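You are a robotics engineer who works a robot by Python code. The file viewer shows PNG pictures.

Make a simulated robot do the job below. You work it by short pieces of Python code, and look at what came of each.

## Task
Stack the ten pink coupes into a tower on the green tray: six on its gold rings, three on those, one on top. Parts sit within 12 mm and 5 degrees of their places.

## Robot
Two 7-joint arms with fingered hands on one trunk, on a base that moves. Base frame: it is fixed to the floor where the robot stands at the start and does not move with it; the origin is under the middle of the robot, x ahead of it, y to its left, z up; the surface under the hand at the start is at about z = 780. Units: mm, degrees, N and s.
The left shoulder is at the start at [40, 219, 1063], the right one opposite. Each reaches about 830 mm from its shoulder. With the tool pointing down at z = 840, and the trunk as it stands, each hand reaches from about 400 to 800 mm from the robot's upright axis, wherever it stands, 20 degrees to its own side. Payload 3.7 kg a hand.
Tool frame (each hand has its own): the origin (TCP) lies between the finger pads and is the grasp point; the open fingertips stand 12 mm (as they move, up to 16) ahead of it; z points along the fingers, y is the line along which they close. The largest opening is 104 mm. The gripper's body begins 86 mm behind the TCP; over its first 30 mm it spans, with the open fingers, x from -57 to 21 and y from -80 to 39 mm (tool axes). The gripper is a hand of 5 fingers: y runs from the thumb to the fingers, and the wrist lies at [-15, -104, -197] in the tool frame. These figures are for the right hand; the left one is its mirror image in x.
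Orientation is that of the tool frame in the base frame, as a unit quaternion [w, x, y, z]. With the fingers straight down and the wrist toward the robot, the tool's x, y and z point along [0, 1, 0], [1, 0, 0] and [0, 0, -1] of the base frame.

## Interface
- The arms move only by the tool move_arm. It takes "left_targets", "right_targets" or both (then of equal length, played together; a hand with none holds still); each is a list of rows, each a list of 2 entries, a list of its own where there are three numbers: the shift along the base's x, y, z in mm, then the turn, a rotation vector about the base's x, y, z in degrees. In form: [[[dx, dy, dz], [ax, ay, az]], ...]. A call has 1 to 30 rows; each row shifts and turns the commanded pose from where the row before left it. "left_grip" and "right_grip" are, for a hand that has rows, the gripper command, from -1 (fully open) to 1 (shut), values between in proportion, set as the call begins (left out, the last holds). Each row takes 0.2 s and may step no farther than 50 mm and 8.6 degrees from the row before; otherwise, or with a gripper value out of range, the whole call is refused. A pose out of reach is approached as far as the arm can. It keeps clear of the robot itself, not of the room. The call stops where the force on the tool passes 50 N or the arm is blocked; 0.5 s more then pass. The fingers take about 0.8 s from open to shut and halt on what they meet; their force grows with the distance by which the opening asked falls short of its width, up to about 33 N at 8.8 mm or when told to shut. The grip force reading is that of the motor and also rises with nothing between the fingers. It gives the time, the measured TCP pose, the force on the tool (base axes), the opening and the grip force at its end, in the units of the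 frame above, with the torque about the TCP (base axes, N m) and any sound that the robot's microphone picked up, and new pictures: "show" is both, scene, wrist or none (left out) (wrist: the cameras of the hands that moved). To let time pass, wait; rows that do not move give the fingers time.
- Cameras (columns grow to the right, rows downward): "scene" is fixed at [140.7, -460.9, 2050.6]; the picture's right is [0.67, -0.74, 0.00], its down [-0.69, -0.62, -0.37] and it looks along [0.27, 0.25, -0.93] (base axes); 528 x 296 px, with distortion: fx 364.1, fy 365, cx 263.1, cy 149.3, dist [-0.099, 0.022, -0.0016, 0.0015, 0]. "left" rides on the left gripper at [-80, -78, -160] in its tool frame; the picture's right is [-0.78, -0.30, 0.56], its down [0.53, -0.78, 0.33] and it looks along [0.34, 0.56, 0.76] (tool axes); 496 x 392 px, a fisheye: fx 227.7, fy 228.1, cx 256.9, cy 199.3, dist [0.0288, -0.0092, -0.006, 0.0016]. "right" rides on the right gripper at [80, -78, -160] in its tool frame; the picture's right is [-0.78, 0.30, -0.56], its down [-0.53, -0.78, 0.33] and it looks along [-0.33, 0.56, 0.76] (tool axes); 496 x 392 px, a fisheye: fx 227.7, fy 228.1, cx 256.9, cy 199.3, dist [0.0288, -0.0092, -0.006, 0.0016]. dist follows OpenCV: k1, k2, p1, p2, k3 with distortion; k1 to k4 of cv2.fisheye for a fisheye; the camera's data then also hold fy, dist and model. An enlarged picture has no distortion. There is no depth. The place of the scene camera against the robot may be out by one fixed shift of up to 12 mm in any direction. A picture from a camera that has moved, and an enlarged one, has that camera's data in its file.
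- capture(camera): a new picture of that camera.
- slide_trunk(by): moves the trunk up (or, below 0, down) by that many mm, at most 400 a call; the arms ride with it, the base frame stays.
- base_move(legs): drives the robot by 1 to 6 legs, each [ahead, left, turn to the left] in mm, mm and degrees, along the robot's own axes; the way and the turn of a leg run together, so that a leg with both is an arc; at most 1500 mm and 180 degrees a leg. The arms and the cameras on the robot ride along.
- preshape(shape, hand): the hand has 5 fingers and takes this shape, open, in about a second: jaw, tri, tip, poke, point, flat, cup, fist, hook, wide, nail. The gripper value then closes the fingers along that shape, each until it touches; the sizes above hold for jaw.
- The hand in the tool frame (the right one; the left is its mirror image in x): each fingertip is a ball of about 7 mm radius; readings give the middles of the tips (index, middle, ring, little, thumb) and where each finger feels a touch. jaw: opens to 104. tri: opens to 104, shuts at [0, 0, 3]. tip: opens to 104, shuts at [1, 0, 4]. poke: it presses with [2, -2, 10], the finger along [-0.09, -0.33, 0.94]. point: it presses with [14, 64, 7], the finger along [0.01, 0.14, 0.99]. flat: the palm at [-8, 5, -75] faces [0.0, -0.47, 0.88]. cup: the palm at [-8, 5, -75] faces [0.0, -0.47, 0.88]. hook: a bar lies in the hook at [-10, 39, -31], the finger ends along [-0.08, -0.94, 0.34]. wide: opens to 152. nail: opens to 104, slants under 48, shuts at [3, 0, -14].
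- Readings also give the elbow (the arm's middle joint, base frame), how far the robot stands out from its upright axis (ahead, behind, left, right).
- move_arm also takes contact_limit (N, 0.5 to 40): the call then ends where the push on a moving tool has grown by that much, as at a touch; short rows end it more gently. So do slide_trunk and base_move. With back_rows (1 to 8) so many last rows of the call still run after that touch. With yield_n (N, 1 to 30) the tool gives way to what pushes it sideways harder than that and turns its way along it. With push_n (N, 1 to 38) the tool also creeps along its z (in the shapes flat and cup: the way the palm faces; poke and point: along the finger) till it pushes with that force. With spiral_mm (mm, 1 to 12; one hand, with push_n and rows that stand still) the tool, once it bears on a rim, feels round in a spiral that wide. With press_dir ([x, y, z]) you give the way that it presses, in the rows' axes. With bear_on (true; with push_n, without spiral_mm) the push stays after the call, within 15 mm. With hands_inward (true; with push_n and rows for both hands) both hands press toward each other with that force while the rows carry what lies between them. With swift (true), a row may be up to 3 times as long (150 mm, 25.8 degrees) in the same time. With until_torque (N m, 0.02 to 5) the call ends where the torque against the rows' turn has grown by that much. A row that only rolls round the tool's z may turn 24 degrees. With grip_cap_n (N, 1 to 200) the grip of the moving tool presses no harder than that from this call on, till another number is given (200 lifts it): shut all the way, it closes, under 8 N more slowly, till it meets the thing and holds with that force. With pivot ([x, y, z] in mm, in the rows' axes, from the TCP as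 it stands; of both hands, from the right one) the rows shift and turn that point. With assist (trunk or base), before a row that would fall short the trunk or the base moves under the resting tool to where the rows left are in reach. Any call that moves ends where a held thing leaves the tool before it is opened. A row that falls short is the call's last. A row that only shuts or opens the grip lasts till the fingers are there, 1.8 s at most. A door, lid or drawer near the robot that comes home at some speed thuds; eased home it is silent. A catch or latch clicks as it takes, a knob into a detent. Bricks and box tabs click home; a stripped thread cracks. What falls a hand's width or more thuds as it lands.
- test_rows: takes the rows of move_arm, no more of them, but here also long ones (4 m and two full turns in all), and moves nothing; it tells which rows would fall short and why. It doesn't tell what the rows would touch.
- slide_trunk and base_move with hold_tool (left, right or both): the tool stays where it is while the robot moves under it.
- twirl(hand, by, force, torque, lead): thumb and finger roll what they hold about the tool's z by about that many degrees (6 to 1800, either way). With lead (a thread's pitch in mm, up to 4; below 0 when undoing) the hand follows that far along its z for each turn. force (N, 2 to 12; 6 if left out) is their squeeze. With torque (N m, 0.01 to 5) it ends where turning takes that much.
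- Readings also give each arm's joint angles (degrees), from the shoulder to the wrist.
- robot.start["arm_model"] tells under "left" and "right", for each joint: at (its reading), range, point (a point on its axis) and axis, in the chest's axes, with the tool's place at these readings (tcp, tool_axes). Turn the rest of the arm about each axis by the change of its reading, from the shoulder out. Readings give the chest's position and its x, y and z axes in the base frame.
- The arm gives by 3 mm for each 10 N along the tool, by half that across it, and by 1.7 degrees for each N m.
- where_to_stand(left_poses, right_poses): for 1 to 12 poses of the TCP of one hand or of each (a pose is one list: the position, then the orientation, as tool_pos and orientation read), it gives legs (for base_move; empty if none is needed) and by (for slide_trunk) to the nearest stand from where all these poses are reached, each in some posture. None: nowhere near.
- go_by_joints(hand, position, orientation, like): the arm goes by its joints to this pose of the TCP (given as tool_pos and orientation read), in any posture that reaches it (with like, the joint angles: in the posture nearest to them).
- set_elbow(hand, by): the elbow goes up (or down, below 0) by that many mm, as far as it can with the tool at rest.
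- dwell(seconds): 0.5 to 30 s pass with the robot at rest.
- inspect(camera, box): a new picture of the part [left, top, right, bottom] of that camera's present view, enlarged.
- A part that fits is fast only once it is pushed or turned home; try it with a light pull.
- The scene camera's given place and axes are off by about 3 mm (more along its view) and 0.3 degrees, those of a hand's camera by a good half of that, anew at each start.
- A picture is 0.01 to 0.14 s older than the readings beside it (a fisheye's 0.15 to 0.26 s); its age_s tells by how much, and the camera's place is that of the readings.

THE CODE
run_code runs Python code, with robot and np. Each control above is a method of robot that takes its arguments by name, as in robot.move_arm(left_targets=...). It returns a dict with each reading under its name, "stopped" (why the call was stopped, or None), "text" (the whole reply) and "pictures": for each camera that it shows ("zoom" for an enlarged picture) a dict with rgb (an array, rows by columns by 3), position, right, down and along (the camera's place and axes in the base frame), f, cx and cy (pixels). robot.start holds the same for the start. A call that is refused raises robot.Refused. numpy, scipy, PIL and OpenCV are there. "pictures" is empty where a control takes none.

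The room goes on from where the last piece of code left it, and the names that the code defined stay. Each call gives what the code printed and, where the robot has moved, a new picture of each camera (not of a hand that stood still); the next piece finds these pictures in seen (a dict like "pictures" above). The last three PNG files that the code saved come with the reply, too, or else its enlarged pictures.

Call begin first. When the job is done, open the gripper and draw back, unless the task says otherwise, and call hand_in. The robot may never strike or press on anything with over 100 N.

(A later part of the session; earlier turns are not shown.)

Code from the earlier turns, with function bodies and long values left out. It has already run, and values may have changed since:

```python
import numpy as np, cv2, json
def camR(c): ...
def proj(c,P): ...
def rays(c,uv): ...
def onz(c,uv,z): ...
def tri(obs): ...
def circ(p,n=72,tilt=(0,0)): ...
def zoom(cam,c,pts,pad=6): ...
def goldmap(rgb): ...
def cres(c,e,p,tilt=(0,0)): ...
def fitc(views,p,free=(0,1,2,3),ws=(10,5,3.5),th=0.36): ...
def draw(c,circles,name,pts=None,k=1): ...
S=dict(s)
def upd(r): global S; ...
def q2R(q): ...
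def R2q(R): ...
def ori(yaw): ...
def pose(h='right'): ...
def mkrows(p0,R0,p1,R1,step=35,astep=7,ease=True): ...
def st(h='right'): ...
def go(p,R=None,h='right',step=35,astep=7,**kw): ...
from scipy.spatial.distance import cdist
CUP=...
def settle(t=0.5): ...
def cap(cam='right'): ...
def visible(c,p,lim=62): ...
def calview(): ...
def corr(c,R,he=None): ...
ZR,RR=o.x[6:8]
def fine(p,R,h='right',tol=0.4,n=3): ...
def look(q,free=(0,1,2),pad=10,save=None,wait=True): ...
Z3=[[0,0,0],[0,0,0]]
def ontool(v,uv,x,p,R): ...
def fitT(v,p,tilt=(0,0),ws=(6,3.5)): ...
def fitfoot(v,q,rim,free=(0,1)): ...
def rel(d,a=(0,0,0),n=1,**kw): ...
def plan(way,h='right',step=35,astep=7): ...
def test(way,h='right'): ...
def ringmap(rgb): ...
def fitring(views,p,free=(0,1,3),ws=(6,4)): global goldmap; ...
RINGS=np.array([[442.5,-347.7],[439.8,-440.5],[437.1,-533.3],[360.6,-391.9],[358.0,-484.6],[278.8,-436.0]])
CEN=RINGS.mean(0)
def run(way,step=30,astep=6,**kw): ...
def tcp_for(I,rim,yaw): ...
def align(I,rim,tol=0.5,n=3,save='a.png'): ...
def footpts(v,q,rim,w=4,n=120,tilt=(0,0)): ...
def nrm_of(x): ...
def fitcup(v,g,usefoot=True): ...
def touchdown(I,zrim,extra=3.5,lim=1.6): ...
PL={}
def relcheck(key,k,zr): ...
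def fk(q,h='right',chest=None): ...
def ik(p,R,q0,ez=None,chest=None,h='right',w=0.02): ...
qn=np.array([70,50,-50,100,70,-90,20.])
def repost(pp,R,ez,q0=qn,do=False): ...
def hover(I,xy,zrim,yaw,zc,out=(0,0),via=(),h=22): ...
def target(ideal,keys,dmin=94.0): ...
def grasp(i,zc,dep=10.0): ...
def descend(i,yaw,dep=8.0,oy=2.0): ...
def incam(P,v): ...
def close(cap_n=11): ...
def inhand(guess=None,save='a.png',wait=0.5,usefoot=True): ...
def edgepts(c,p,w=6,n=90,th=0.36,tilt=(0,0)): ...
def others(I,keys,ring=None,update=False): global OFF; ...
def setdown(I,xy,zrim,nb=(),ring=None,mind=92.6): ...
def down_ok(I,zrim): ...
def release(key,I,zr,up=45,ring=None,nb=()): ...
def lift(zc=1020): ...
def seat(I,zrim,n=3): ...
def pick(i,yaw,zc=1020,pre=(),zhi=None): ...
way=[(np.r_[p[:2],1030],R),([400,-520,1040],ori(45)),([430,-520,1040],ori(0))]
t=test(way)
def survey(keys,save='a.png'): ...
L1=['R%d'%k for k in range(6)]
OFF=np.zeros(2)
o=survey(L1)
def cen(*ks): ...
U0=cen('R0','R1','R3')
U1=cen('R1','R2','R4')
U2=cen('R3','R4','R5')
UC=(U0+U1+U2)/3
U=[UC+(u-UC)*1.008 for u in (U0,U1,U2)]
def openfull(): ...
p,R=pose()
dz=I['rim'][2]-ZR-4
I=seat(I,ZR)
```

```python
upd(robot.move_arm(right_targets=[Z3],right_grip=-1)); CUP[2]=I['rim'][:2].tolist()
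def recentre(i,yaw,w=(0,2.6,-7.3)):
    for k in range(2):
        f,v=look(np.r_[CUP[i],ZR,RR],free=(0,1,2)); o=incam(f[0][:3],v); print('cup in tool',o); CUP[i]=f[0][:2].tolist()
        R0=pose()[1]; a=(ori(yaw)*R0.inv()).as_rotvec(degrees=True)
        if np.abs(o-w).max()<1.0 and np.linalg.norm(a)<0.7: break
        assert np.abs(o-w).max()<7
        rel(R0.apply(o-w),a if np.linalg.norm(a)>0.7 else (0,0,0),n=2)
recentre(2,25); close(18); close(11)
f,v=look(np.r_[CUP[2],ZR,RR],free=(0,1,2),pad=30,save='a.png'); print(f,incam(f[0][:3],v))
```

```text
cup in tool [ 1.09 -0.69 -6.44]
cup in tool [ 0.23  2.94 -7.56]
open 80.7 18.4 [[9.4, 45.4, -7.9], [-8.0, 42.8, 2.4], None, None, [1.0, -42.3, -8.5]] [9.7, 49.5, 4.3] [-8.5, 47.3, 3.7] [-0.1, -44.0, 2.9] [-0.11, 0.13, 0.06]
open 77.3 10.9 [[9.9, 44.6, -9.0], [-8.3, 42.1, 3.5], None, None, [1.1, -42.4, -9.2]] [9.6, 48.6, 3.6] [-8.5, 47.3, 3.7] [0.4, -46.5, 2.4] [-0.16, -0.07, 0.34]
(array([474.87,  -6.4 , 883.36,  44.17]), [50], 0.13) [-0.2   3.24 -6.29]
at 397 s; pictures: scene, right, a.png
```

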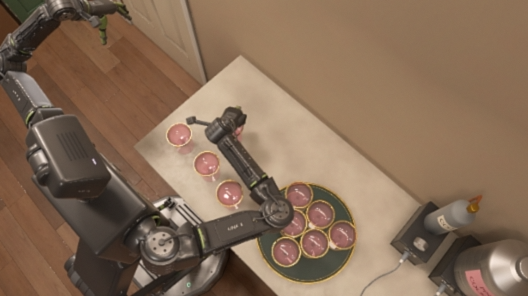

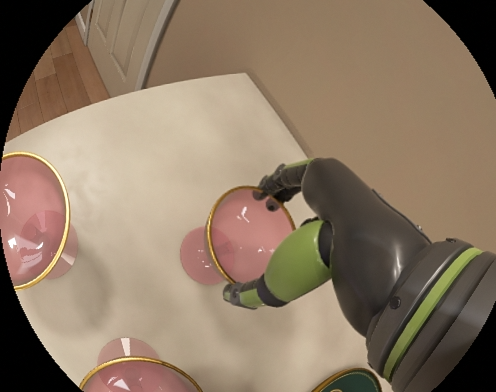

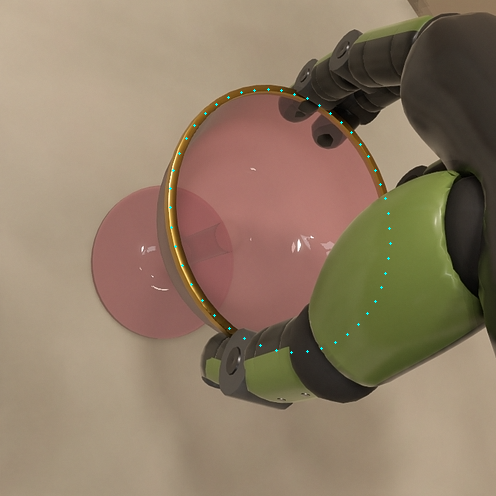

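```python
def lift(zc=1020):
    assert 70<S['right_opening']<86
    rel([0,0,15],n=3); I0=inhand([0,1.5,-8]); settle(1.5); I=inhand(I0['rimT'],wait=0)
    assert -14<I['rimT'][2]<-5.5 and np.linalg.norm(I['lean'])<4 and abs(I['rimT'][2]-I0['rimT'][2])<0.6 and S['right_opening']<86
    p,R0=pose(); run([(np.r_[p[:2],zc],R0)],step=28); return I
I=lift(1040)
_inhand=inhand; FOOT=False
def inhand(guess=None,save='a.png',wait=0.5,usefoot=True): return _inhand(guess,save,wait,usefoot and FOOT)
Z2=997.
I=hover(I,U[0],Z2,10,1040,h=25); OFF=np.zeros(2); o=others(I,L1)
```

```text
rim [473.49  -5.9  902.57] inT [ 0.59  1.56 -9.01] lean [ 1.6  -0.46] (rim only [ 1.25 -0.39] ) 100 0.05 61 0.12 Fm [-0.05, -0.01, -1.26] open 78.7
 rim [473.49  -5.92 902.55] inT [ 0.57  1.55 -8.99] lean [ 1.62 -0.47] (rim only [ 1.26 -0.35] ) 101 0.04 61 0.12 Fm [-0.16, 0.14, -1.38] open 78.7
every row is in reach
 rim [ 416.83 -394.24 1049.46] inT [ 0.09  2.46 -9.09] lean [-0.06  0.02] (rim only [-0.06  0.02] ) 97 0.05 0 None Fm [-0.18, 0.0, -1.6] open 78.7
right t 408.0 p [ 411.9 -394.8 1012.1] rpy [-1.09 -1.2  10.56] F [0.5, -0.7, -1.6] T [0.01, -0.04, -0.01] open 78.7 gf 11.0 J [67.9, 93.6, -56.1, 119.2, 85.0, -63.2, 17.7] el [41.6, -535.4, 1156.4]
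 rim [ 414.94 -394.89 1020.81] inT [ 0.33  2.52 -8.95] lean [-0.03 -0.07] (rim only [-0.03 -0.07] ) 98 0.05 0 None Fm [0.44, -0.06, -1.69] open 78.7
   R0 seen at [ 443.45 -349.02] diff [-1.02 -1.49] [48] 0.11 dist to held 54.0
R1 unseen
   R2 seen at [ 437.36 -537.11] diff [-0.65 -0.94] [37] 0.04 dist to held 144.0
   R3 seen at [ 360.22 -394.42] diff [-0.67 -1.31] [55] 0.18 dist to held 54.7
   R4 seen at [ 357.84 -487.2 ] diff [-0.58 -1.11] [59] 0.12 dist to held 108.5
   R5 seen at [ 276.98 -437.68] diff [-0.95 -2.  ] [80] 0.22 dist to held 144.4
at 408 s; pictures: scene, right, a.png
```

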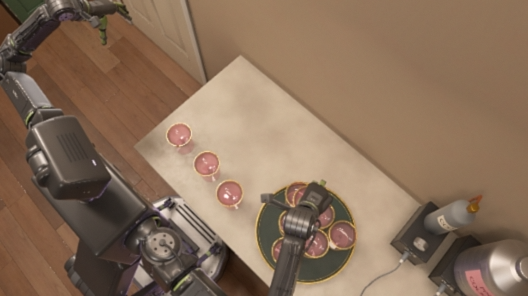

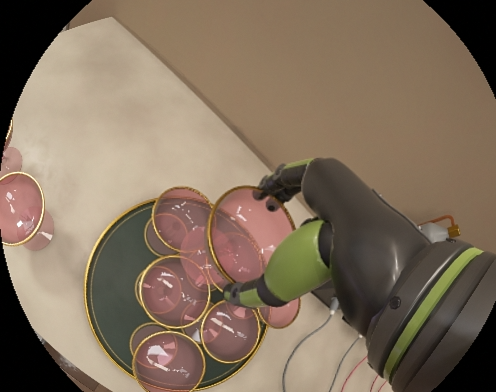

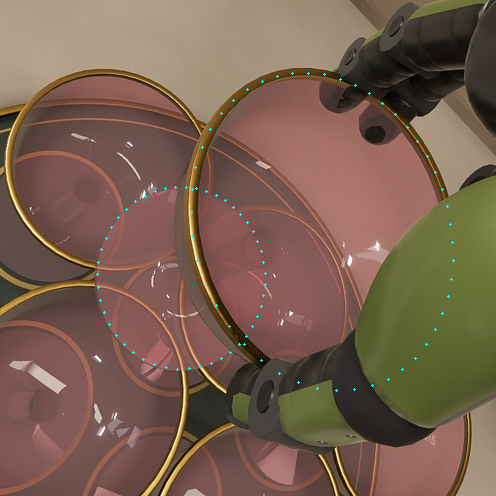

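```python
I=setdown(I,U[0]+[-0.4,-0.6],Z2+0.5); print(I['rim'][2]); o=others(I,L1)
```

```text
rim [ 414.97 -394.85 1020.91] inT [ 0.37  2.55 -8.95] lean [-0.02 -0.06] (rim only [-0.02 -0.06] ) 98 0.05 0 None Fm [-0.04, -0.28, -1.37] open 78.7
 rim [ 414.93 -394.8  1021.01] inT [ 0.42  2.52 -9.05] lean [ 0.06 -0.03] (rim only [ 0.06 -0.03] ) 98 0.04 0 None Fm [-0.17, 0.13, -1.26] open 78.7
STOPPED: stopped in row 13 (right hand): the force on the tool changed by as much as was asked; the commanded pose now lies on the row's line, as far along as the tool got
right t 414.3 p [ 414.1 -394.3  987. ] rpy [-1.18 -1.27 10.56] F [0.7, -0.7, -0.2] T [0.03, 0.0, 0.03] open 78.7 gf 10.5 J [65.1, 94.2, -58.7, 120.0, 82.3, -58.3, 18.7] el [39.3, -535.2, 1155.6]
Fm [-0.05, 0.1, -0.84] z 987.0
 rim [ 416.69 -392.47  996.4 ] inT [ 0.33  2.63 -8.8 ] lean [-0.32  0.13] (rim only [-0.32  0.13] ) 99 0.04 0 None Fm [-0.05, 0.1, -0.84] open 78.7
996.3953163399304
   R0 seen at [ 444.78 -347.62] diff [ 0.31 -0.08] [49] 0.06 dist to held 52.9
R1 unseen
   R2 seen at [ 438.63 -537.1 ] diff [ 0.62 -0.93] [38] 0.05 dist to held 146.3
   R3 seen at [ 361.15 -393.28] diff [ 0.26 -0.17] [56] 0.06 dist to held 55.5
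   R4 seen at [ 358.74 -486.37] diff [ 0.32 -0.28] [59] 0.08 dist to held 110.3
   R5 seen at [ 277.65 -436.7 ] diff [-0.28 -1.02] [65] 0.09 dist to held 145.9
at 415 s; pictures: scene, right, a.png
```

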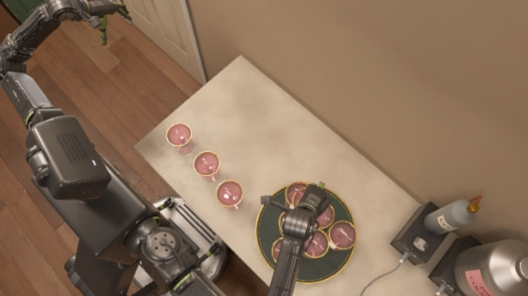

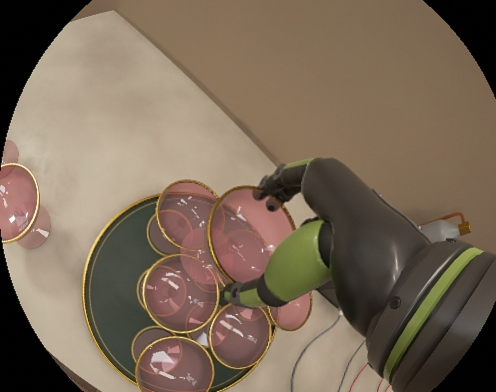

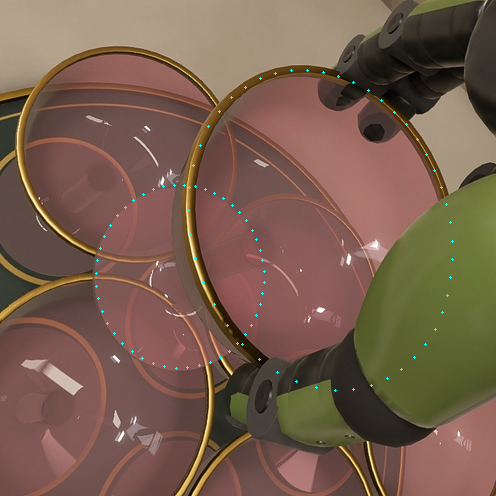

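```python
Z2=996.0
def seat(I,zrim,n=4):
    for k in range(n):
        F=S['right_mean force'][2]
        if F>-0.3 and I['rim'][2]-zrim<1.5: break
        rel([0,0,-0.6],n=2); I=inhand(I['rimT'],wait=0.7,usefoot=False)
    return I
I=seat(I,Z2)
if down_ok(I,Z2): release('U0',I,Z2,nb=L1)
```

```text
rim [ 414.82 -393.04  996.17] inT [ 0.49  1.66 -8.94] lean [-0.08 -0.04] (rim only [-0.08 -0.04] ) 101 0.05 0 None Fm [0.04, 0.08, 0.68] open 76.5
down ok? True 0.2 0.68
open 100.8 None
placed U0 (array([ 412.11, -393.22,  994.96,   44.17]), [65], 0.02) lean [-0.03 -0.07]
   R0 seen at [ 443.4  -347.96] diff [-1.06 -0.42] [45] 0.13 dist to held 55.2
R1 unseen
   R2 seen at [ 437.14 -535.67] diff [-0.86  0.5 ] [34] 0.06 dist to held 144.9
   R3 seen at [ 360.17 -393.07] diff [-0.72  0.04] [51] 0.2 dist to held 51.5
   R4 seen at [ 357.67 -485.89] diff [-0.75  0.2 ] [64] 0.11 dist to held 107.4
   R5 seen at [ 276.92 -436.28] diff [-1.01 -0.6 ] [78] 0.24 dist to held 141.5
PL U0 [ 411.66 -393.06  996.  ]
at 421 s; pictures: scene, right, a.png, b.png
```

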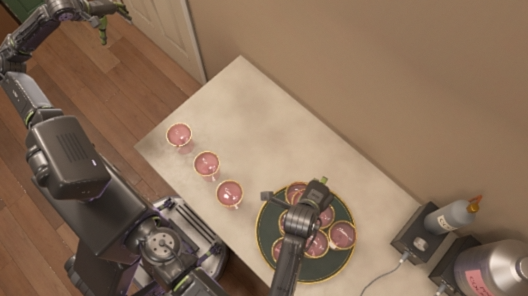

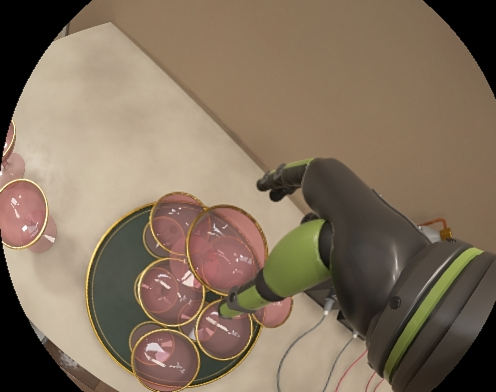

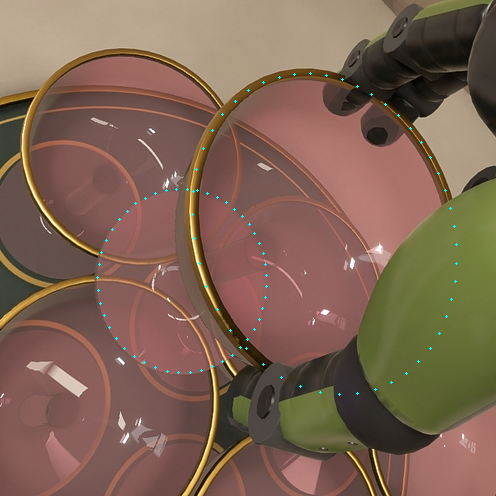

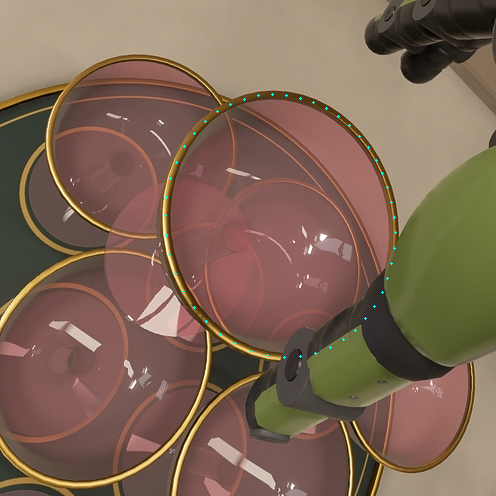

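```python
PL['U0']=np.array([412.8,-393.1,995.5]); Z2=995.7
p,R=pose(); run([(np.r_[p[:2],1100],R)]); st(); print(S['chest position'],S['trunk travel left (down, up)'])
ch=np.array(S['chest position'])
for sh in ((-130,0,50),(-170,0,50)):
    print(sh)
    for name,pp,y in [('5',np.r_[CUP[5],876],15),('4',np.r_[CUP[4],876],25),('3',np.r_[CUP[3],876],35),('5h',np.r_[CUP[5],1130],15),('U2',np.r_[U[2],986],-32),('U1',np.r_[U[1],986],28),('top',np.r_[UC,1092],10),('toph',np.r_[UC,1160],10)]:
        for ez in (1090,1170):
            q,e,el=ik(pp,ori(y),qn,ez,chest=ch+sh); print('  ',name,ez,q.round(0),round(e,1),el.round(0))
```

```text
right t 422.2 p [ 412.6 -393.6 1099.5] rpy [-1.01 -1.29 10.56] F [0.5, 0.0, 0.6] T [0.01, 0.01, 0.0] open 100.8 gf 0.2 J [75.7, 86.3, -44.3, 113.4, 89.8, -82.8, 16.6] el [76.4, -534.1, 1149.5]
[0.3, 0.1, 1144.3] [-382.0, 90.0]
(-130, 0, 50)
   5 1090 [ 54.  57. -75. 126.  35. -67.  58.] 0.0 [  64. -474. 1090.]
   5 1170 [  84.   57. -110.  126.   34.  -56.   75.] 0.0 [  98. -472. 1170.]
   4 1090 [ 67.  36. -87. 116.  36. -68.  62.] 0.0 [ 157. -386. 1090.]
   4 1170 [  86.   33. -110.  116.   39.  -58.   77.] 0.0 [ 184. -375. 1170.]
   3 1090 [ 70.  10. -90.  95.  40. -66.  58.] 0.0 [ 207. -254. 1090.]
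   3 1170 [  87.    8. -109.   95.   47.  -54.   72.] 0.0 [ 225. -240. 1170.]
   5h 1090 [  67.   38.  -30.  125.   64. -115.   44.] 0.3 [ 151. -406. 1110.]
   5h 1170 [  80.   50.  -48.  125.   73. -100.   50.] 0.0 [ 124. -450. 1170.]
   U2 1090 [ 25.  67. -14. 113.  44. -89.  55.] 0.0 [ -19. -508. 1090.]
   U2 1170 [ 59.  81. -59. 113.  53. -76.  66.] 0.0 [ -26. -527. 1170.]
   U1 1090 [ 49.  56. -17.  65.  76. -82. -37.] 0.0 [  59. -477. 1090.]
   U1 1170 [ 76.  69. -71.  65. 105. -62. -37.] 0.0 [  38. -507. 1170.]
   top 1090 [ 51.  53.  -6.  88.  60. -98.  -5.] 0.0 [  71. -470. 1090.]
   top 1170 [ 70.  71. -46.  88.  81. -78.   3.] 0.0 [  22. -513. 1170.]
   toph 1090 [  64.   41.    3.   83.   44. -115.  -13.] 0.3 [ 134. -426. 1111.]
   toph 1170 [ 74.  63. -33.  83.  74. -94.   0.] 0.0 [  62. -495. 1170.]
(-170, 0, 50)
   5 1090 [ 57.  54. -75. 118.  39. -64.  54.] 0.0 [  42. -462. 1090.]
   5 1170 [  84.   53. -108.  118.   40.  -53.   70.] 0.0 [  72. -461. 1170.]
   4 1090 [ 67.  33. -85. 107.  40. -65.  56.] 0.0 [ 124. -376. 1090.]
   4 1170 [  86.   32. -109.  107.   44.  -53.   71.] 0.0 [ 148. -367. 1170.]
   3 1090 [ 70.   9. -88.  86.  43. -62.  50.] 0.0 [ 168. -246. 1090.]
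   3 1170 [  87.    6. -108.   86.   53.  -49.   64.] 0.0 [ 186. -234. 1170.]
   5h 1090 [  65.   33.  -28.  117.   56. -115.   35.] 0.1 [ 123. -381. 1098.]
   5h 1170 [ 80.  47. -50. 117.  70. -97.  45.] 0.0 [  95. -439. 1170.]
   U2 1090 [ 38.  63. -25. 104.  43. -88.  53.] 0.0 [ -24. -497. 1090.]
   U2 1170 [ 72.  75. -71. 104.  53. -75.  64.] 0.0 [ -31. -518. 1170.]
   U1 1090 [ 58.  44.  -9.  52.  60. -86. -45.] 0.0 [  74. -437. 1090.]
   U1 1170 [ 80.  60. -73.  52. 105. -64. -42.] 0.0 [  42. -483. 1170.]
   top 1090 [  58.   44.   -5.   78.   49. -100.  -12.] 0.0 [  74. -436. 1090.]
   top 1170 [ 75.  64. -50.  78.  78. -78.  -1.] 0.0 [  19. -496. 1170.]
   toph 1090 [  71.   30.   10.   73.   26. -114.  -24.] 0.4 [ 133. -379. 1124.]
   toph 1170 [ 77.  55. -32.  73.  67. -95.  -5.] 0.0 [  61. -470. 1170.]
at 422 s; pictures: scene, right
```

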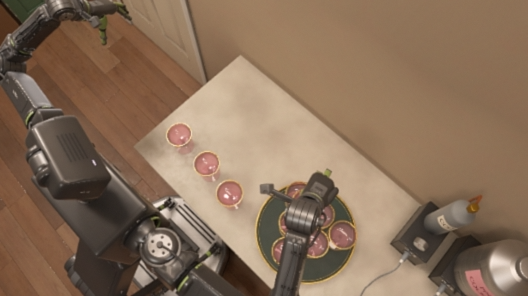

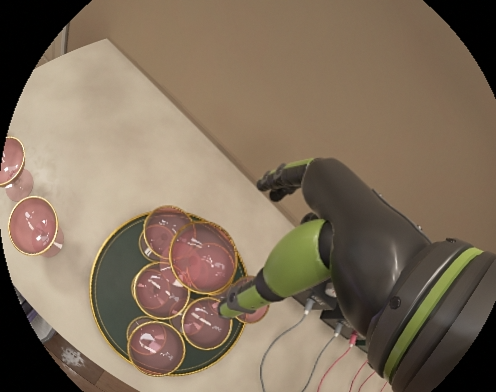

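```python
r=upd(robot.slide_trunk(by=40)); r=upd(robot.base_move(legs=[[-160,0,0]])); st(); print(S['robot x, y, heading'],S['chest position'])
way=[([430,-520,1120],ori(0))]; t=test(way); print(t); assert t.startswith('every'); run(way,step=35); settle(); st()
c=cap(); R=pose()[1]
v=corr(zoom('right',c,np.r_[circ(np.r_[CEN,891,165]),circ(np.r_[PL['U0'],55])],pad=2),R)
draw(v,[np.r_[PL[k],RR] for k in PL],'a.png',k=2)
OFF=np.zeros(2); o=survey(L1+['U0'])
```

```text
right t 425.3 p [ 248.3 -392.6 1140.6] rpy [-1.1  -1.36 10.56] F [0.2, 0.4, -0.5] T [0.0, 0.02, 0.02] open 100.8 gf 0.0 J [76.2, 86.2, -44.5, 113.3, 89.9, -83.0, 16.6] el [-85.4, -534.0, 1187.1]
[-164.3, -2.3, -0.0] [-163.2, -0.4, 1184.4]
every row is in reach
right t 428.4 p [ 430.9 -522.8 1120. ] rpy [ 0.   -0.16 -0.08] F [-0.6, 0.2, 0.0] T [0.02, -0.01, -0.02] open 100.8 gf 0.0 J [86.5, 55.4, -47.9, 52.8, 68.5, -82.1, -9.3] el [68.4, -475.3, 1183.3]
R0 [ 443.28 -346.99  891.1 ] diff [-1.19  0.55] ([24], 0.08) | free [ 439.14 -354.29  903.46] lean [  0.13 -10.1 ] 46 0.04
R1 [ 440.5  -439.59  891.1 ] diff [-0.79  1.59] ([52], 0.17) | free [ 441.17 -439.99  888.15] lean [-0.13 -0.51] 104 0.04
R2 [ 437.45 -535.25  891.1 ] diff [-0.56  0.93] ([83], 0.32) | free [ 437.89 -535.76  888.69] lean [ 0.27 -0.06] 163 0.03
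R3 [ 360.37 -392.33  891.1 ] diff [-0.51  0.78] ([32], 0.09) | free [ 360.08 -391.96  892.73] lean [-5.62  2.35] 62 0.07
R4 [ 357.99 -485.11  891.1 ] diff [-0.42  0.99] ([76], 0.28) | free [ 357.95 -485.26  888.93] lean [0.38 0.61] 154 0.04
R5 [ 277.3  -435.49  891.1 ] diff [-0.63  0.19] ([65], 0.3) | free [ 276.92 -435.5   889.33] lean [ 0.64 -0.27] 127 0.07
U0 [ 412.12 -392.26  995.5 ] diff [-0.68  0.84] ([65], 0.2) | free [ 412.24 -392.11  994.73] lean [0.33 0.04] 128 0.04
at 428 s; pictures: scene, right, left, a.png
```

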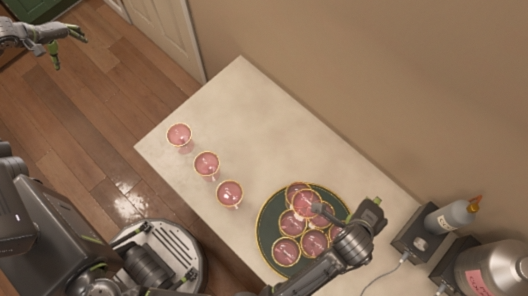

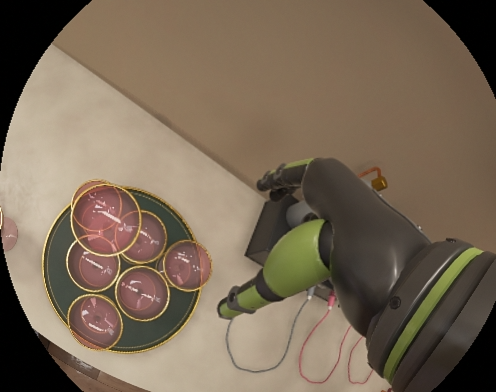

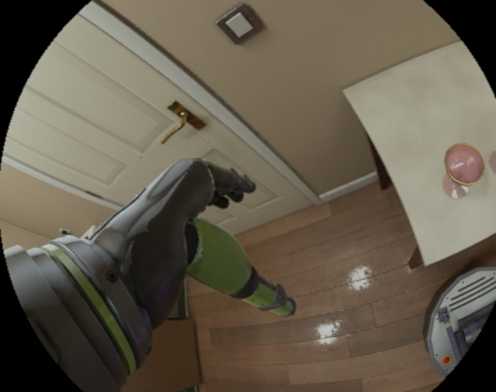

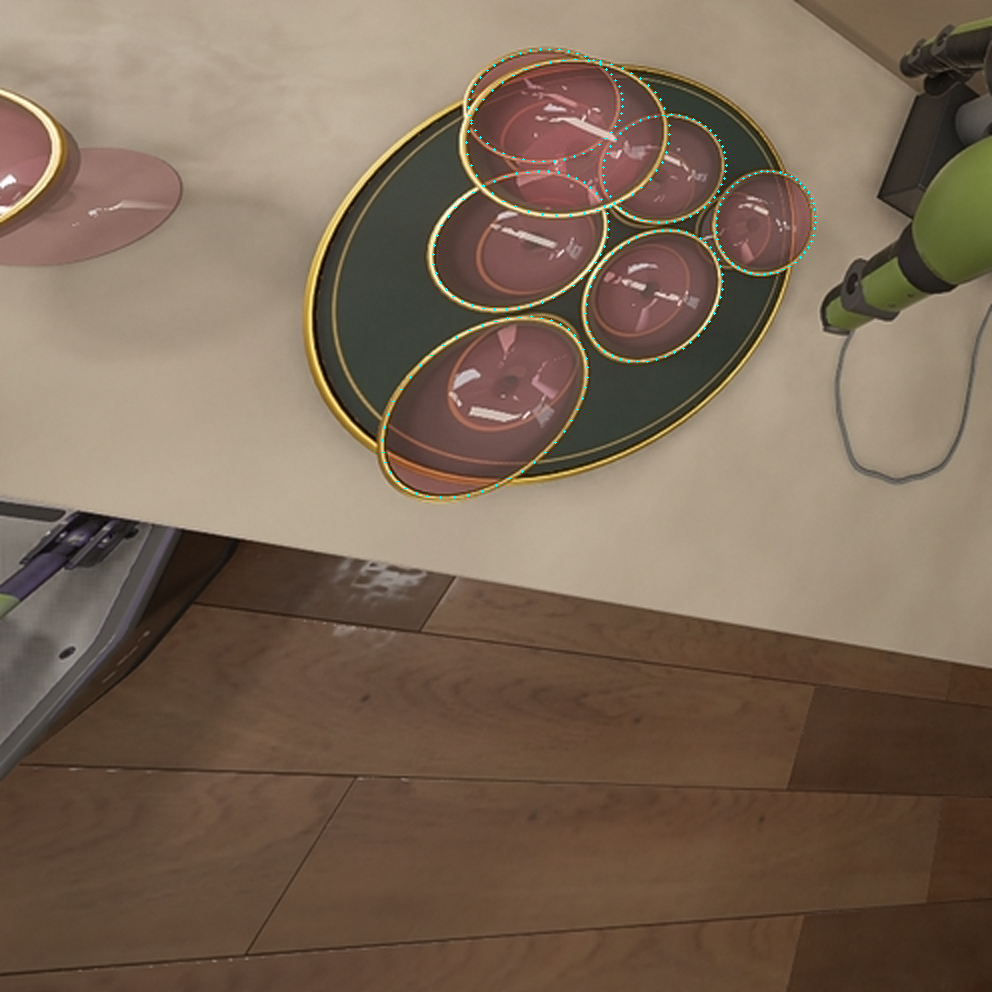

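```python
def pick(i,yaw,zc=1135,pre=(),zhi=None):
    global FOOT
    FOOT=True
    R=ori(yaw); xy=np.array(CUP[i]); off=R.apply([0,2.6,0])[:2]; p,R0=pose(); zhi=zc if zhi is None else zhi
    way=([(np.r_[p[:2],zhi],R0)] if p[2]<zhi-5 else [])+list(pre)+[(np.r_[xy-off,zhi],R),(np.r_[xy-off,ZR+25],R)]
    t=test(way+[(np.r_[xy-off,ZR-10],R)]); print(t); assert t.startswith('every')
    run(way,step=35); st(); openfull()
    descend(i,yaw,dep=7.3,oy=2.6); recentre(i,yaw); close(18); close(11)
    t=S['right_fingertips']; assert t[4][1]>-49.5 and S['right_opening']<85
    I=lift(zc); FOOT=False; st()
    return I
I=pick(5,15,zhi=1120)
tg=target(cen('R3','R4','R5'),['U0'],94.6)
print(test([(np.r_[tg,1135],ori(-32)),(np.r_[tg,982],ori(-32))]))
```

```text
every row is in reach
right t 432.8 p [ 292.9 -170.8  908.1] rpy [ 0.04  0.32 15.11] F [-0.2, 0.7, -0.7] T [-0.02, -0.03, -0.01] open 100.9 gf 0.1 J [55.4, 53.8, -64.7, 123.0, 43.6, -73.1, 50.8] el [49.8, -463.8, 1078.0]
open 100.9 [9.1, 58.6, 2.5] [-8.9, 59.1, 4.0] [0.0, -59.0, 2.0]
cup 5 (array([ 294.17, -174.97,  884.62,   43.86]), [59], 0.04)
cup in tool [ 0.91  2.85 -6.04] (by TCP reading [ 0.89  4.3  -8.24] )
cup in tool [ 0.91  2.83 -5.88]
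cup in tool [ 0.37  2.75 -7.55]
open 80.2 17.6 [[8.9, 46.1, -7.9], [-9.4, 43.2, 3.3], None, None, [0.8, -41.4, -10.0]] [8.1, 49.8, 3.9] [-8.4, 48.2, 4.2] [0.9, -44.9, 2.7] [-0.08, 0.02, 0.19]
open 80.2 11.0 [[9.0, 45.3, -9.2], [-8.8, 43.8, 2.4], None, None, [0.1, -41.8, -9.9]] [8.3, 49.1, 3.7] [-9.0, 47.7, 3.0] [-0.3, -46.1, 3.1] [-0.14, -0.17, -0.14]
 rim [ 293.53 -176.8   900.53] inT [ 0.34  1.67 -9.22] lean [1.05 0.78] (rim only [0.63 0.95] ) 100 0.04 46 0.11 Fm [0.23, 0.26, -1.28] open 80.2
 rim [ 293.61 -176.85  900.54] inT [ 0.15  1.8  -9.24] lean [1.15 0.48] (rim only [0.75 0.66] ) 100 0.03 49 0.11 Fm [0.07, -0.12, -1.33] open 80.1
right t 447.7 p [ 292.1 -176.8 1135.2] rpy [ 0.16 -0.02 15.11] F [-0.2, 1.2, -0.8] T [-0.01, 0.0, -0.01] open 80.4 gf 10.7 J [85.2, 48.8, -51.7, 117.6, 74.1, -98.0, 46.0] el [95.8, -449.4, 1173.6]
target [ 330.34 -439.46] off [-2.07 -1.17]
every row is in reach
at 448 s; pictures: scene, right, c.png, a.png
```

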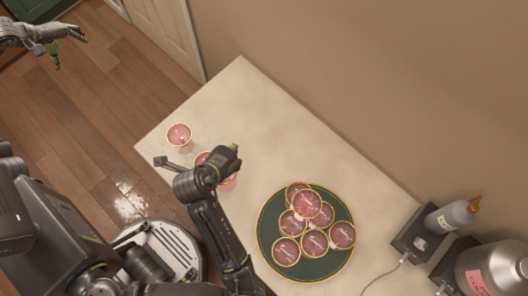

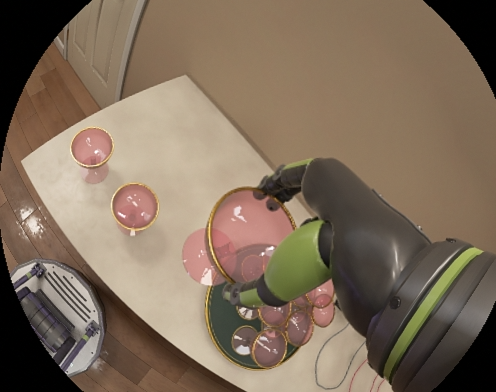

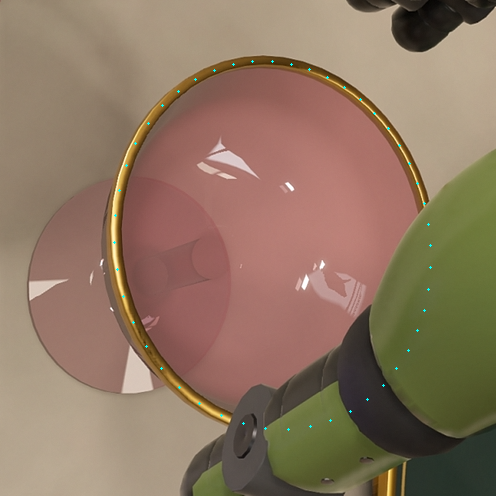

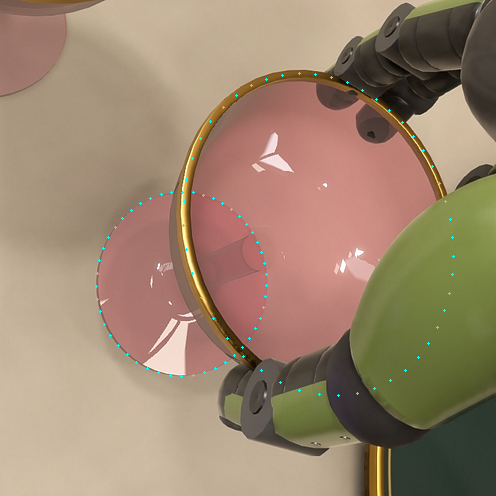

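```python
tg=tg+[0.6,-0.8]
I=hover(I,tg,Z2,-36,1135,out=(-3.5,-2),h=24); OFF=np.zeros(2); o=others(I,['U0']+L1)
```

```text
every row is in reach
 rim [ 329.47 -445.42 1144.44] inT [-0.89  3.01 -8.04] lean [-0.18  0.74] (rim only [-0.18  0.74] ) 93 0.05 0 None Fm [0.16, -0.04, -1.6] open 77.6
right t 454.2 p [ 322.8 -436.2 1011.2] rpy [  0.1   -1.33 -36.26] F [-0.7, -0.1, -0.9] T [-0.03, 0.0, 0.03] open 78.8 gf 10.9 J [65.1, 75.1, -56.5, 109.3, 51.8, -85.4, 66.2] el [-29.5, -521.2, 1154.5]
 rim [ 324.89 -439.47 1019.82] inT [-0.11  1.98 -8.86] lean [0.35 0.82] (rim only [0.35 0.82] ) 99 0.04 0 None Fm [-0.43, -0.08, -1.86] open 78.8
   U0 seen at [ 412.27 -393.68] diff [-0.53 -0.58] [87] 0.06 dist to held 98.6
   R0 seen at [ 443.81 -347.96] diff [-0.65 -0.42] [49] 0.08 dist to held 150.1
R1 unseen
   R2 seen at [ 436.83 -535.87] diff [-1.18  0.3 ] [29] 0.05 dist to held 147.7
   R3 seen at [ 360.39 -393.5 ] diff [-0.5  -0.39] [42] 0.17 dist to held 58.1
R4 unseen
   R5 seen at [ 277.4 -436.7] diff [-0.53 -1.02] [47] 0.11 dist to held 47.6
at 455 s; pictures: scene, right, a.png
```

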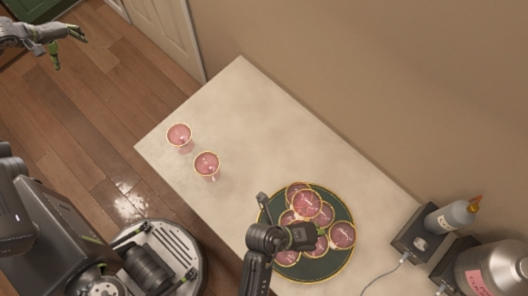

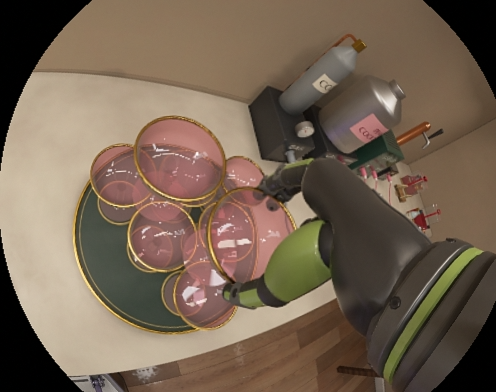

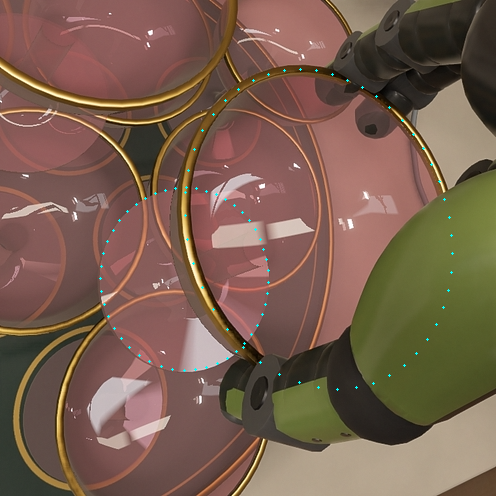

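```python
I=setdown(I,tg+[-0.3,-0.3],Z2,['U0']); I=seat(I,Z2); others(I,['U0'])
if down_ok(I,Z2): release('U2',I,Z2,nb=['U0']+L1)
```

```text
rim [ 324.92 -439.62 1019.7 ] inT [-0.14  2.03 -8.73] lean [0.29 0.87] (rim only [0.29 0.87] ) 98 0.05 0 None Fm [-0.11, -0.03, -1.35] open 78.8
 rim [ 331.63 -439.58 1007.55] inT [-0.19  2.68 -8.56] lean [-0.27  0.41] (rim only [-0.27  0.41] ) 87 0.04 0 None Fm [-0.11, -0.16, -0.97] open 78.8
 rim [ 331.55 -439.78 1007.47] inT [-0.26  2.75 -8.48] lean [-0.37  0.45] (rim only [-0.37  0.45] ) 85 0.05 0 None Fm [0.13, -0.12, -1.53] open 78.8
 rim [ 329.26 -440.89 1006.64] inT [-0.25  2.3  -8.59] lean [ 0.15 -0.15] (rim only [ 0.15 -0.15] ) 95 0.05 0 None Fm [0.11, -0.02, -1.2] open 78.8
 rim [ 332.01 -439.24 1007.06] inT [-0.34  2.43 -8.41] lean [ 0.06 -0.03] (rim only [ 0.06 -0.03] ) 83 0.04 0 None Fm [0.26, 0.16, -1.56] open 78.8
   U0 seen at [ 413.01 -392.25] diff [0.21 0.85] [86] 0.11 dist to held 93.6
STOPPED: stopped in row 10 (right hand): the force on the tool changed by as much as was asked; the commanded pose now lies on the row's line, as far along as the tool got
right t 463.0 p [ 328.5 -436.8  986.1] rpy [  1.28  -0.78 -36.26] F [-0.1, 0.6, -1.7] T [-0.01, -0.01, 0.0] open 78.7 gf 10.5 J [62.1, 75.0, -57.3, 107.9, 50.7, -81.2, 67.6] el [-29.1, -520.0, 1146.9]
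Fm [0.11, 0.05, -1.31] z 986.2
 rim [ 330.55 -440.6   994.37] inT [-0.67  2.24 -8.83] lean [0.29 0.08] (rim only [0.29 0.08] ) 85 0.04 0 None Fm [0.11, 0.05, -1.31] open 78.7
 rim [ 330.54 -440.3   995.6 ] inT [-0.13  2.53 -8.42] lean [ 0.21 -0.13] (rim only [ 0.21 -0.13] ) 81 0.04 0 None Fm [0.31, -0.1, 0.23] open 79.7
   U0 seen at [ 412.4  -393.57] diff [-0.4  -0.47] [86] 0.1 dist to held 94.3
down ok? True -0.1 0.23
open 102.2 None
placed U2 (array([ 329.56, -439.14,  995.28,   44.17]), [59], 0.05) lean [-0.03  0.29]
   U0 seen at [ 411.86 -393.  ] diff [-0.94  0.1 ] [75] 0.06 dist to held 94.3
   R0 seen at [ 443.14 -347.57] diff [-1.33 -0.04] [45] 0.11 dist to held 145.9
R1 unseen
   R2 seen at [ 436.74 -535.44] diff [-1.27  0.74] [48] 0.21 dist to held 144.2
   R3 seen at [ 359.98 -393.12] diff [-0.91 -0.01] [37] 0.15 dist to held 55.1
R4 unseen
   R5 seen at [ 276.75 -436.4 ] diff [-1.18 -0.72] [39] 0.06 dist to held 52.8
PL U2 [ 329.48 -438.99  995.7 ]
at 470 s; pictures: scene, right, a.png, b.png
```

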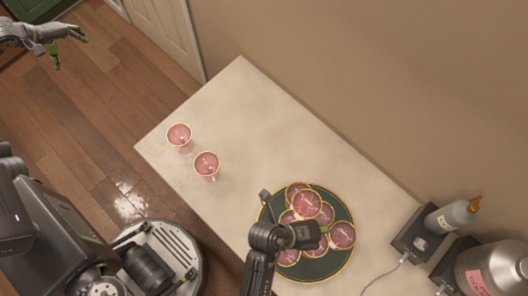

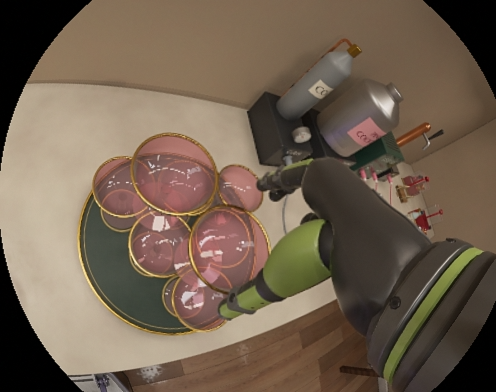

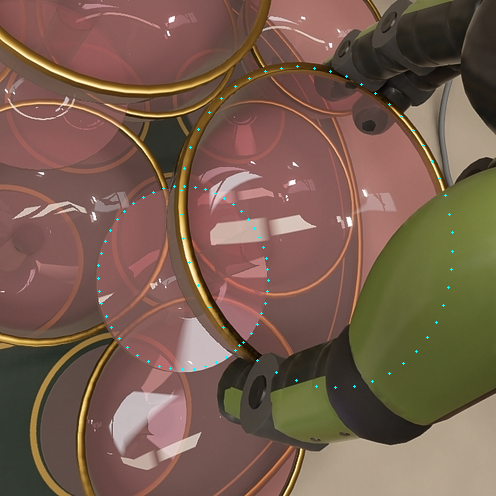

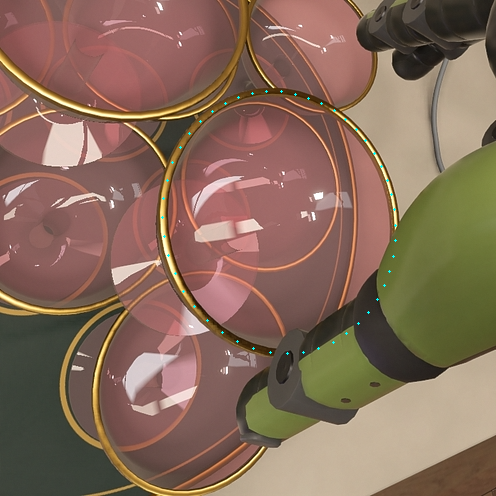

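```python
PL['U2']=np.array([330.5,-439.1,Z2]); CUP[4]=[314.5,-45.0]
I=pick(4,25,zhi=1100)
tg=target(cen('R1','R2','R4'),['U0','U2'],94.6)
print(test([(np.r_[tg,1135],ori(28)),(np.r_[tg,982],ori(28))]))
```

```text
every row is in reach
right t 475.4 p [311.1 -46.8 908.3] rpy [-0.06  0.1  24.91] F [-0.1, -1.0, 0.8] T [0.03, 0.01, -0.04] open 102.2 gf 0.1 J [60.9, 33.0, -70.5, 112.7, 40.8, -76.6, 49.0] el [120.8, -375.1, 1057.7]
open 102.2 [9.4, 59.1, 3.3] [-7.9, 59.1, 3.3] [-0.6, -59.6, 1.9]
cup 4 (array([316.19, -45.21, 884.62,  44.33]), [61], 0.05)
cup in tool [ 0.85 -0.03 -6.26] (by TCP reading [ 0.39  1.48 -7.22] )
cup in tool [-0.26  3.35 -7.55]
open 79.6 18.3 [[8.1, 45.6, -8.0], [-8.0, 42.7, 2.5], None, None, [0.0, -42.0, -8.8]] [9.0, 49.3, 4.4] [-8.7, 47.4, 4.5] [-0.2, -45.0, 2.9] [-0.14, -0.15, 0.41]
open 78.7 11.1 [[7.8, 46.2, -8.5], [-7.9, 43.0, 3.2], None, None, [-0.2, -41.7, -7.9]] [9.0, 49.3, 4.4] [-8.7, 47.4, 4.5] [-0.4, -45.9, 2.8] [-0.26, 0.77, 0.05]
 rim [315.54 -45.49 901.13] inT [-0.9   1.64 -8.78] lean [ 1.37 -1.  ] (rim only [ 0.88 -0.83] ) 103 0.04 61 0.12 Fm [0.43, -0.11, -1.04] open 78.6
 rim [315.5  -45.51 901.04] inT [-0.9   1.6  -8.78] lean [ 1.36 -1.02] (rim only [ 0.91 -0.79] ) 101 0.05 61 0.11 Fm [0.06, -0.23, -1.28] open 78.6
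right t 488.7 p [ 313.   -46.  1138.3] rpy [-0.06  0.1  24.91] F [0.0, -0.9, -0.5] T [0.03, 0.01, 0.01] open 78.5 gf 11.0 J [86.8, 26.7, -56.0, 107.4, 66.9, -98.4, 46.1] el [169.5, -349.2, 1180.4]
target [ 412.57 -487.82] off [0. 0.]
every row is in reach
at 489 s; pictures: scene, right, c.png, a.png
```

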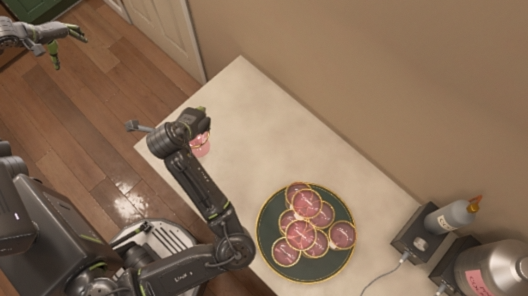

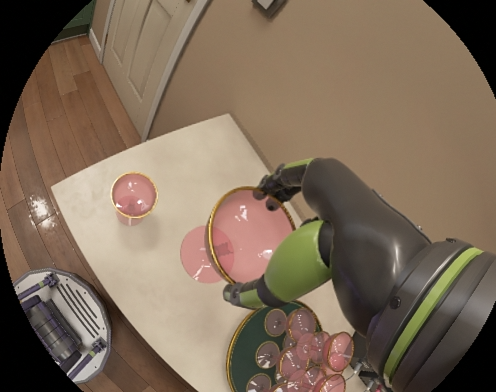

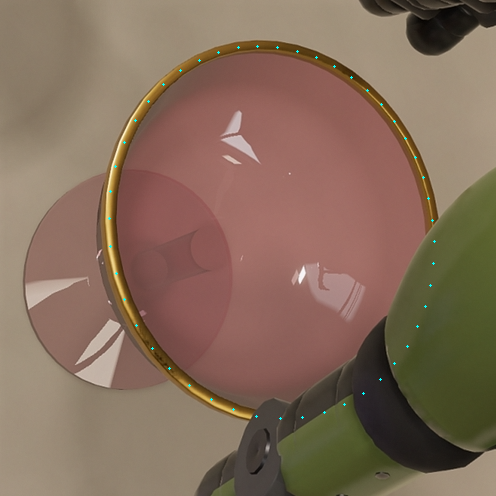

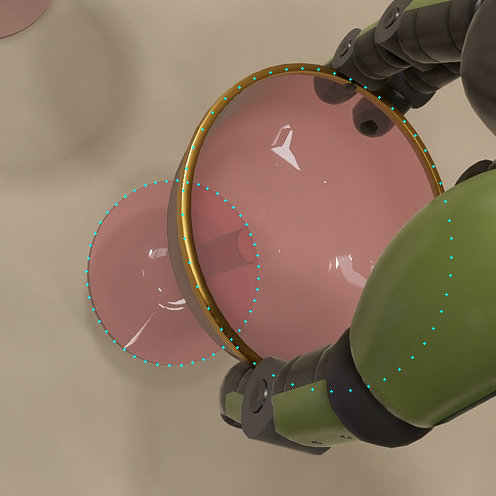

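```python
tg=tg+[0.6,0.0]
I=hover(I,tg,Z2,29,1138,out=(2.5,-4.5),h=25); OFF=np.zeros(2); o=others(I,['U0','U2']+L1)
```

```text
every row is in reach
 rim [ 415.79 -491.92 1142.34] inT [-0.92  2.49 -8.66] lean [-0.34  0.49] (rim only [-0.34  0.49] ) 103 0.04 0 None Fm [0.36, -0.16, -1.09] open 78.6
right t 496.2 p [ 415.  -492.8 1013.1] rpy [-1.56 -0.51 29.24] F [0.8, -0.3, -2.5] T [0.0, -0.02, 0.0] open 79.9 gf 11.0 J [68.5, 57.9, -41.3, 55.7, 85.5, -77.2, -40.0] el [49.4, -481.9, 1133.7]
 rim [ 415.95 -493.42 1022.15] inT [-0.81  2.28 -8.77] lean [-0.25  0.47] (rim only [-0.25  0.47] ) 99 0.05 0 None Fm [-0.12, 0.06, -1.05] open 79.9
   U0 seen at [ 412.4 -393.1] diff [-0.4  0. ] [81] 0.06 dist to held 100.4
   U2 seen at [ 329.78 -439.01] diff [-0.72  0.09] [76] 0.06 dist to held 101.9
R0 unseen
R1 unseen
R2 unseen
R3 unseen
   R4 seen at [ 357.83 -486.38] diff [-0.58 -0.28] [33] 0.08 dist to held 58.5
   R5 seen at [ 276.91 -436.68] diff [-1.02 -1.  ] [45] 0.05 dist to held 150.2
at 497 s; pictures: scene, right, a.png
```

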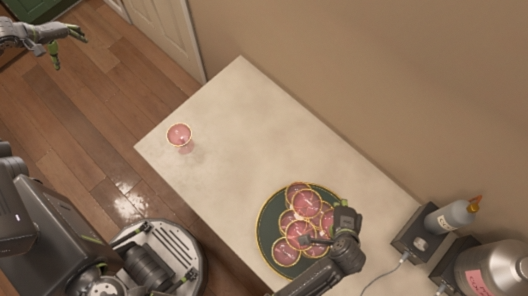

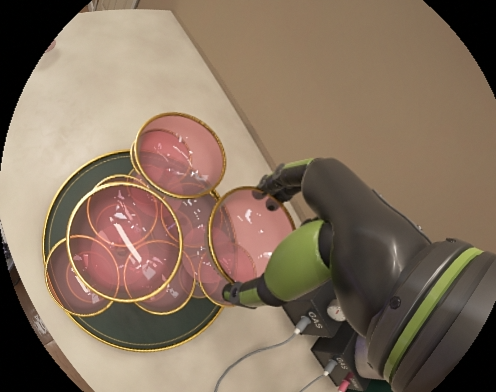

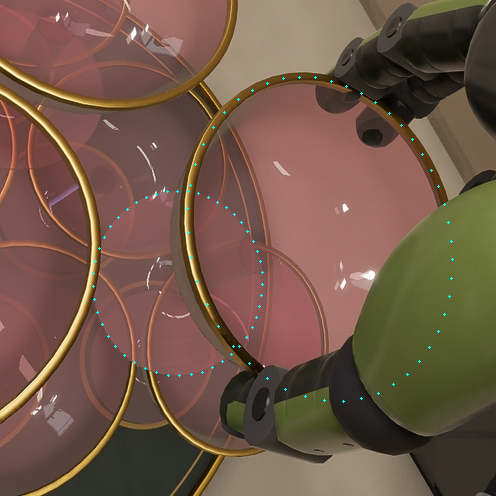

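```python
I=setdown(I,tg+[-0.3,0],Z2,['U0','U2']); I=seat(I,Z2); others(I,['U0','U2'])
if down_ok(I,Z2): release('U1',I,Z2,nb=['U0','U2']+L1)
```

```text
rim [ 416.06 -493.33 1022.2 ] inT [-0.86  2.37 -8.62] lean [-0.33  0.46] (rim only [-0.33  0.46] ) 98 0.05 0 None Fm [0.14, 0.23, -1.83] open 79.9
 rim [ 412.45 -487.52 1008.33] inT [-0.3   2.48 -8.42] lean [0.09 0.09] (rim only [0.09 0.09] ) 100 0.05 0 None Fm [-0.04, -0.23, -1.32] open 79.9
   U0 seen at [ 412.61 -392.74] diff [-0.19  0.36] [83] 0.12 dist to held 94.8
   U2 seen at [ 329.99 -438.8 ] diff [-0.51  0.3 ] [76] 0.09 dist to held 95.8
STOPPED: stopped in row 9 (right hand): the force on the tool changed by as much as was asked; the commanded pose now lies on the row's line, as far along as the tool got
right t 501.8 p [ 410.2 -487.2  986.9] rpy [-1.1  -0.38 29.08] F [-0.3, 0.1, -0.8] T [0.02, 0.02, -0.01] open 79.9 gf 10.6 J [63.9, 58.6, -40.7, 58.3, 86.4, -74.3, -39.3] el [42.9, -481.8, 1119.2]
Fm [0.25, -0.39, -0.33] z 986.8
 rim [ 412.83 -487.18  995.8 ] inT [-1.16  1.92 -8.92] lean [0.16 0.31] (rim only [0.16 0.31] ) 101 0.04 0 None Fm [0.25, -0.39, -0.33] open 79.9
 rim [ 410.99 -486.28  996.13] inT [-0.8   2.3  -8.55] lean [0.02 0.12] (rim only [0.02 0.12] ) 100 0.05 0 None Fm [0.24, 0.06, -0.3] open 79.9
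 rim [ 411.03 -486.21  996.02] inT [-0.9   2.23 -8.63] lean [0.01 0.1 ] (rim only [0.01 0.1 ] ) 99 0.05 0 None Fm [0.24, 0.05, -0.02] open 78.2
   U0 seen at [ 412.03 -392.03] diff [-0.77  1.07] [83] 0.12 dist to held 94.2
   U2 seen at [ 329.38 -438.08] diff [-1.12  1.02] [71] 0.06 dist to held 94.8
down ok? True 0.3 -0.02
open 102.0 None
placed U1 (array([ 408.74, -487.19,  996.04,   44.17]), [64], 0.05) lean [-0.04  0.31]
   U0 seen at [ 413.19 -390.54] diff [0.39 2.56] [77] 0.12 dist to held 96.7
   U2 seen at [ 330.44 -436.71] diff [-0.06  2.39] [75] 0.09 dist to held 93.3
R0 unseen
R1 unseen
R2 unseen
R3 unseen
   R4 seen at [ 358.57 -484.13] diff [0.15 1.97] [30] 0.06 dist to held 50.4
   R5 seen at [ 277.71 -434.24] diff [-0.22  1.44] [32] 0.07 dist to held 141.5
PL U1 [ 408.89 -487.2   995.7 ]
at 510 s; pictures: scene, right, a.png, b.png
```

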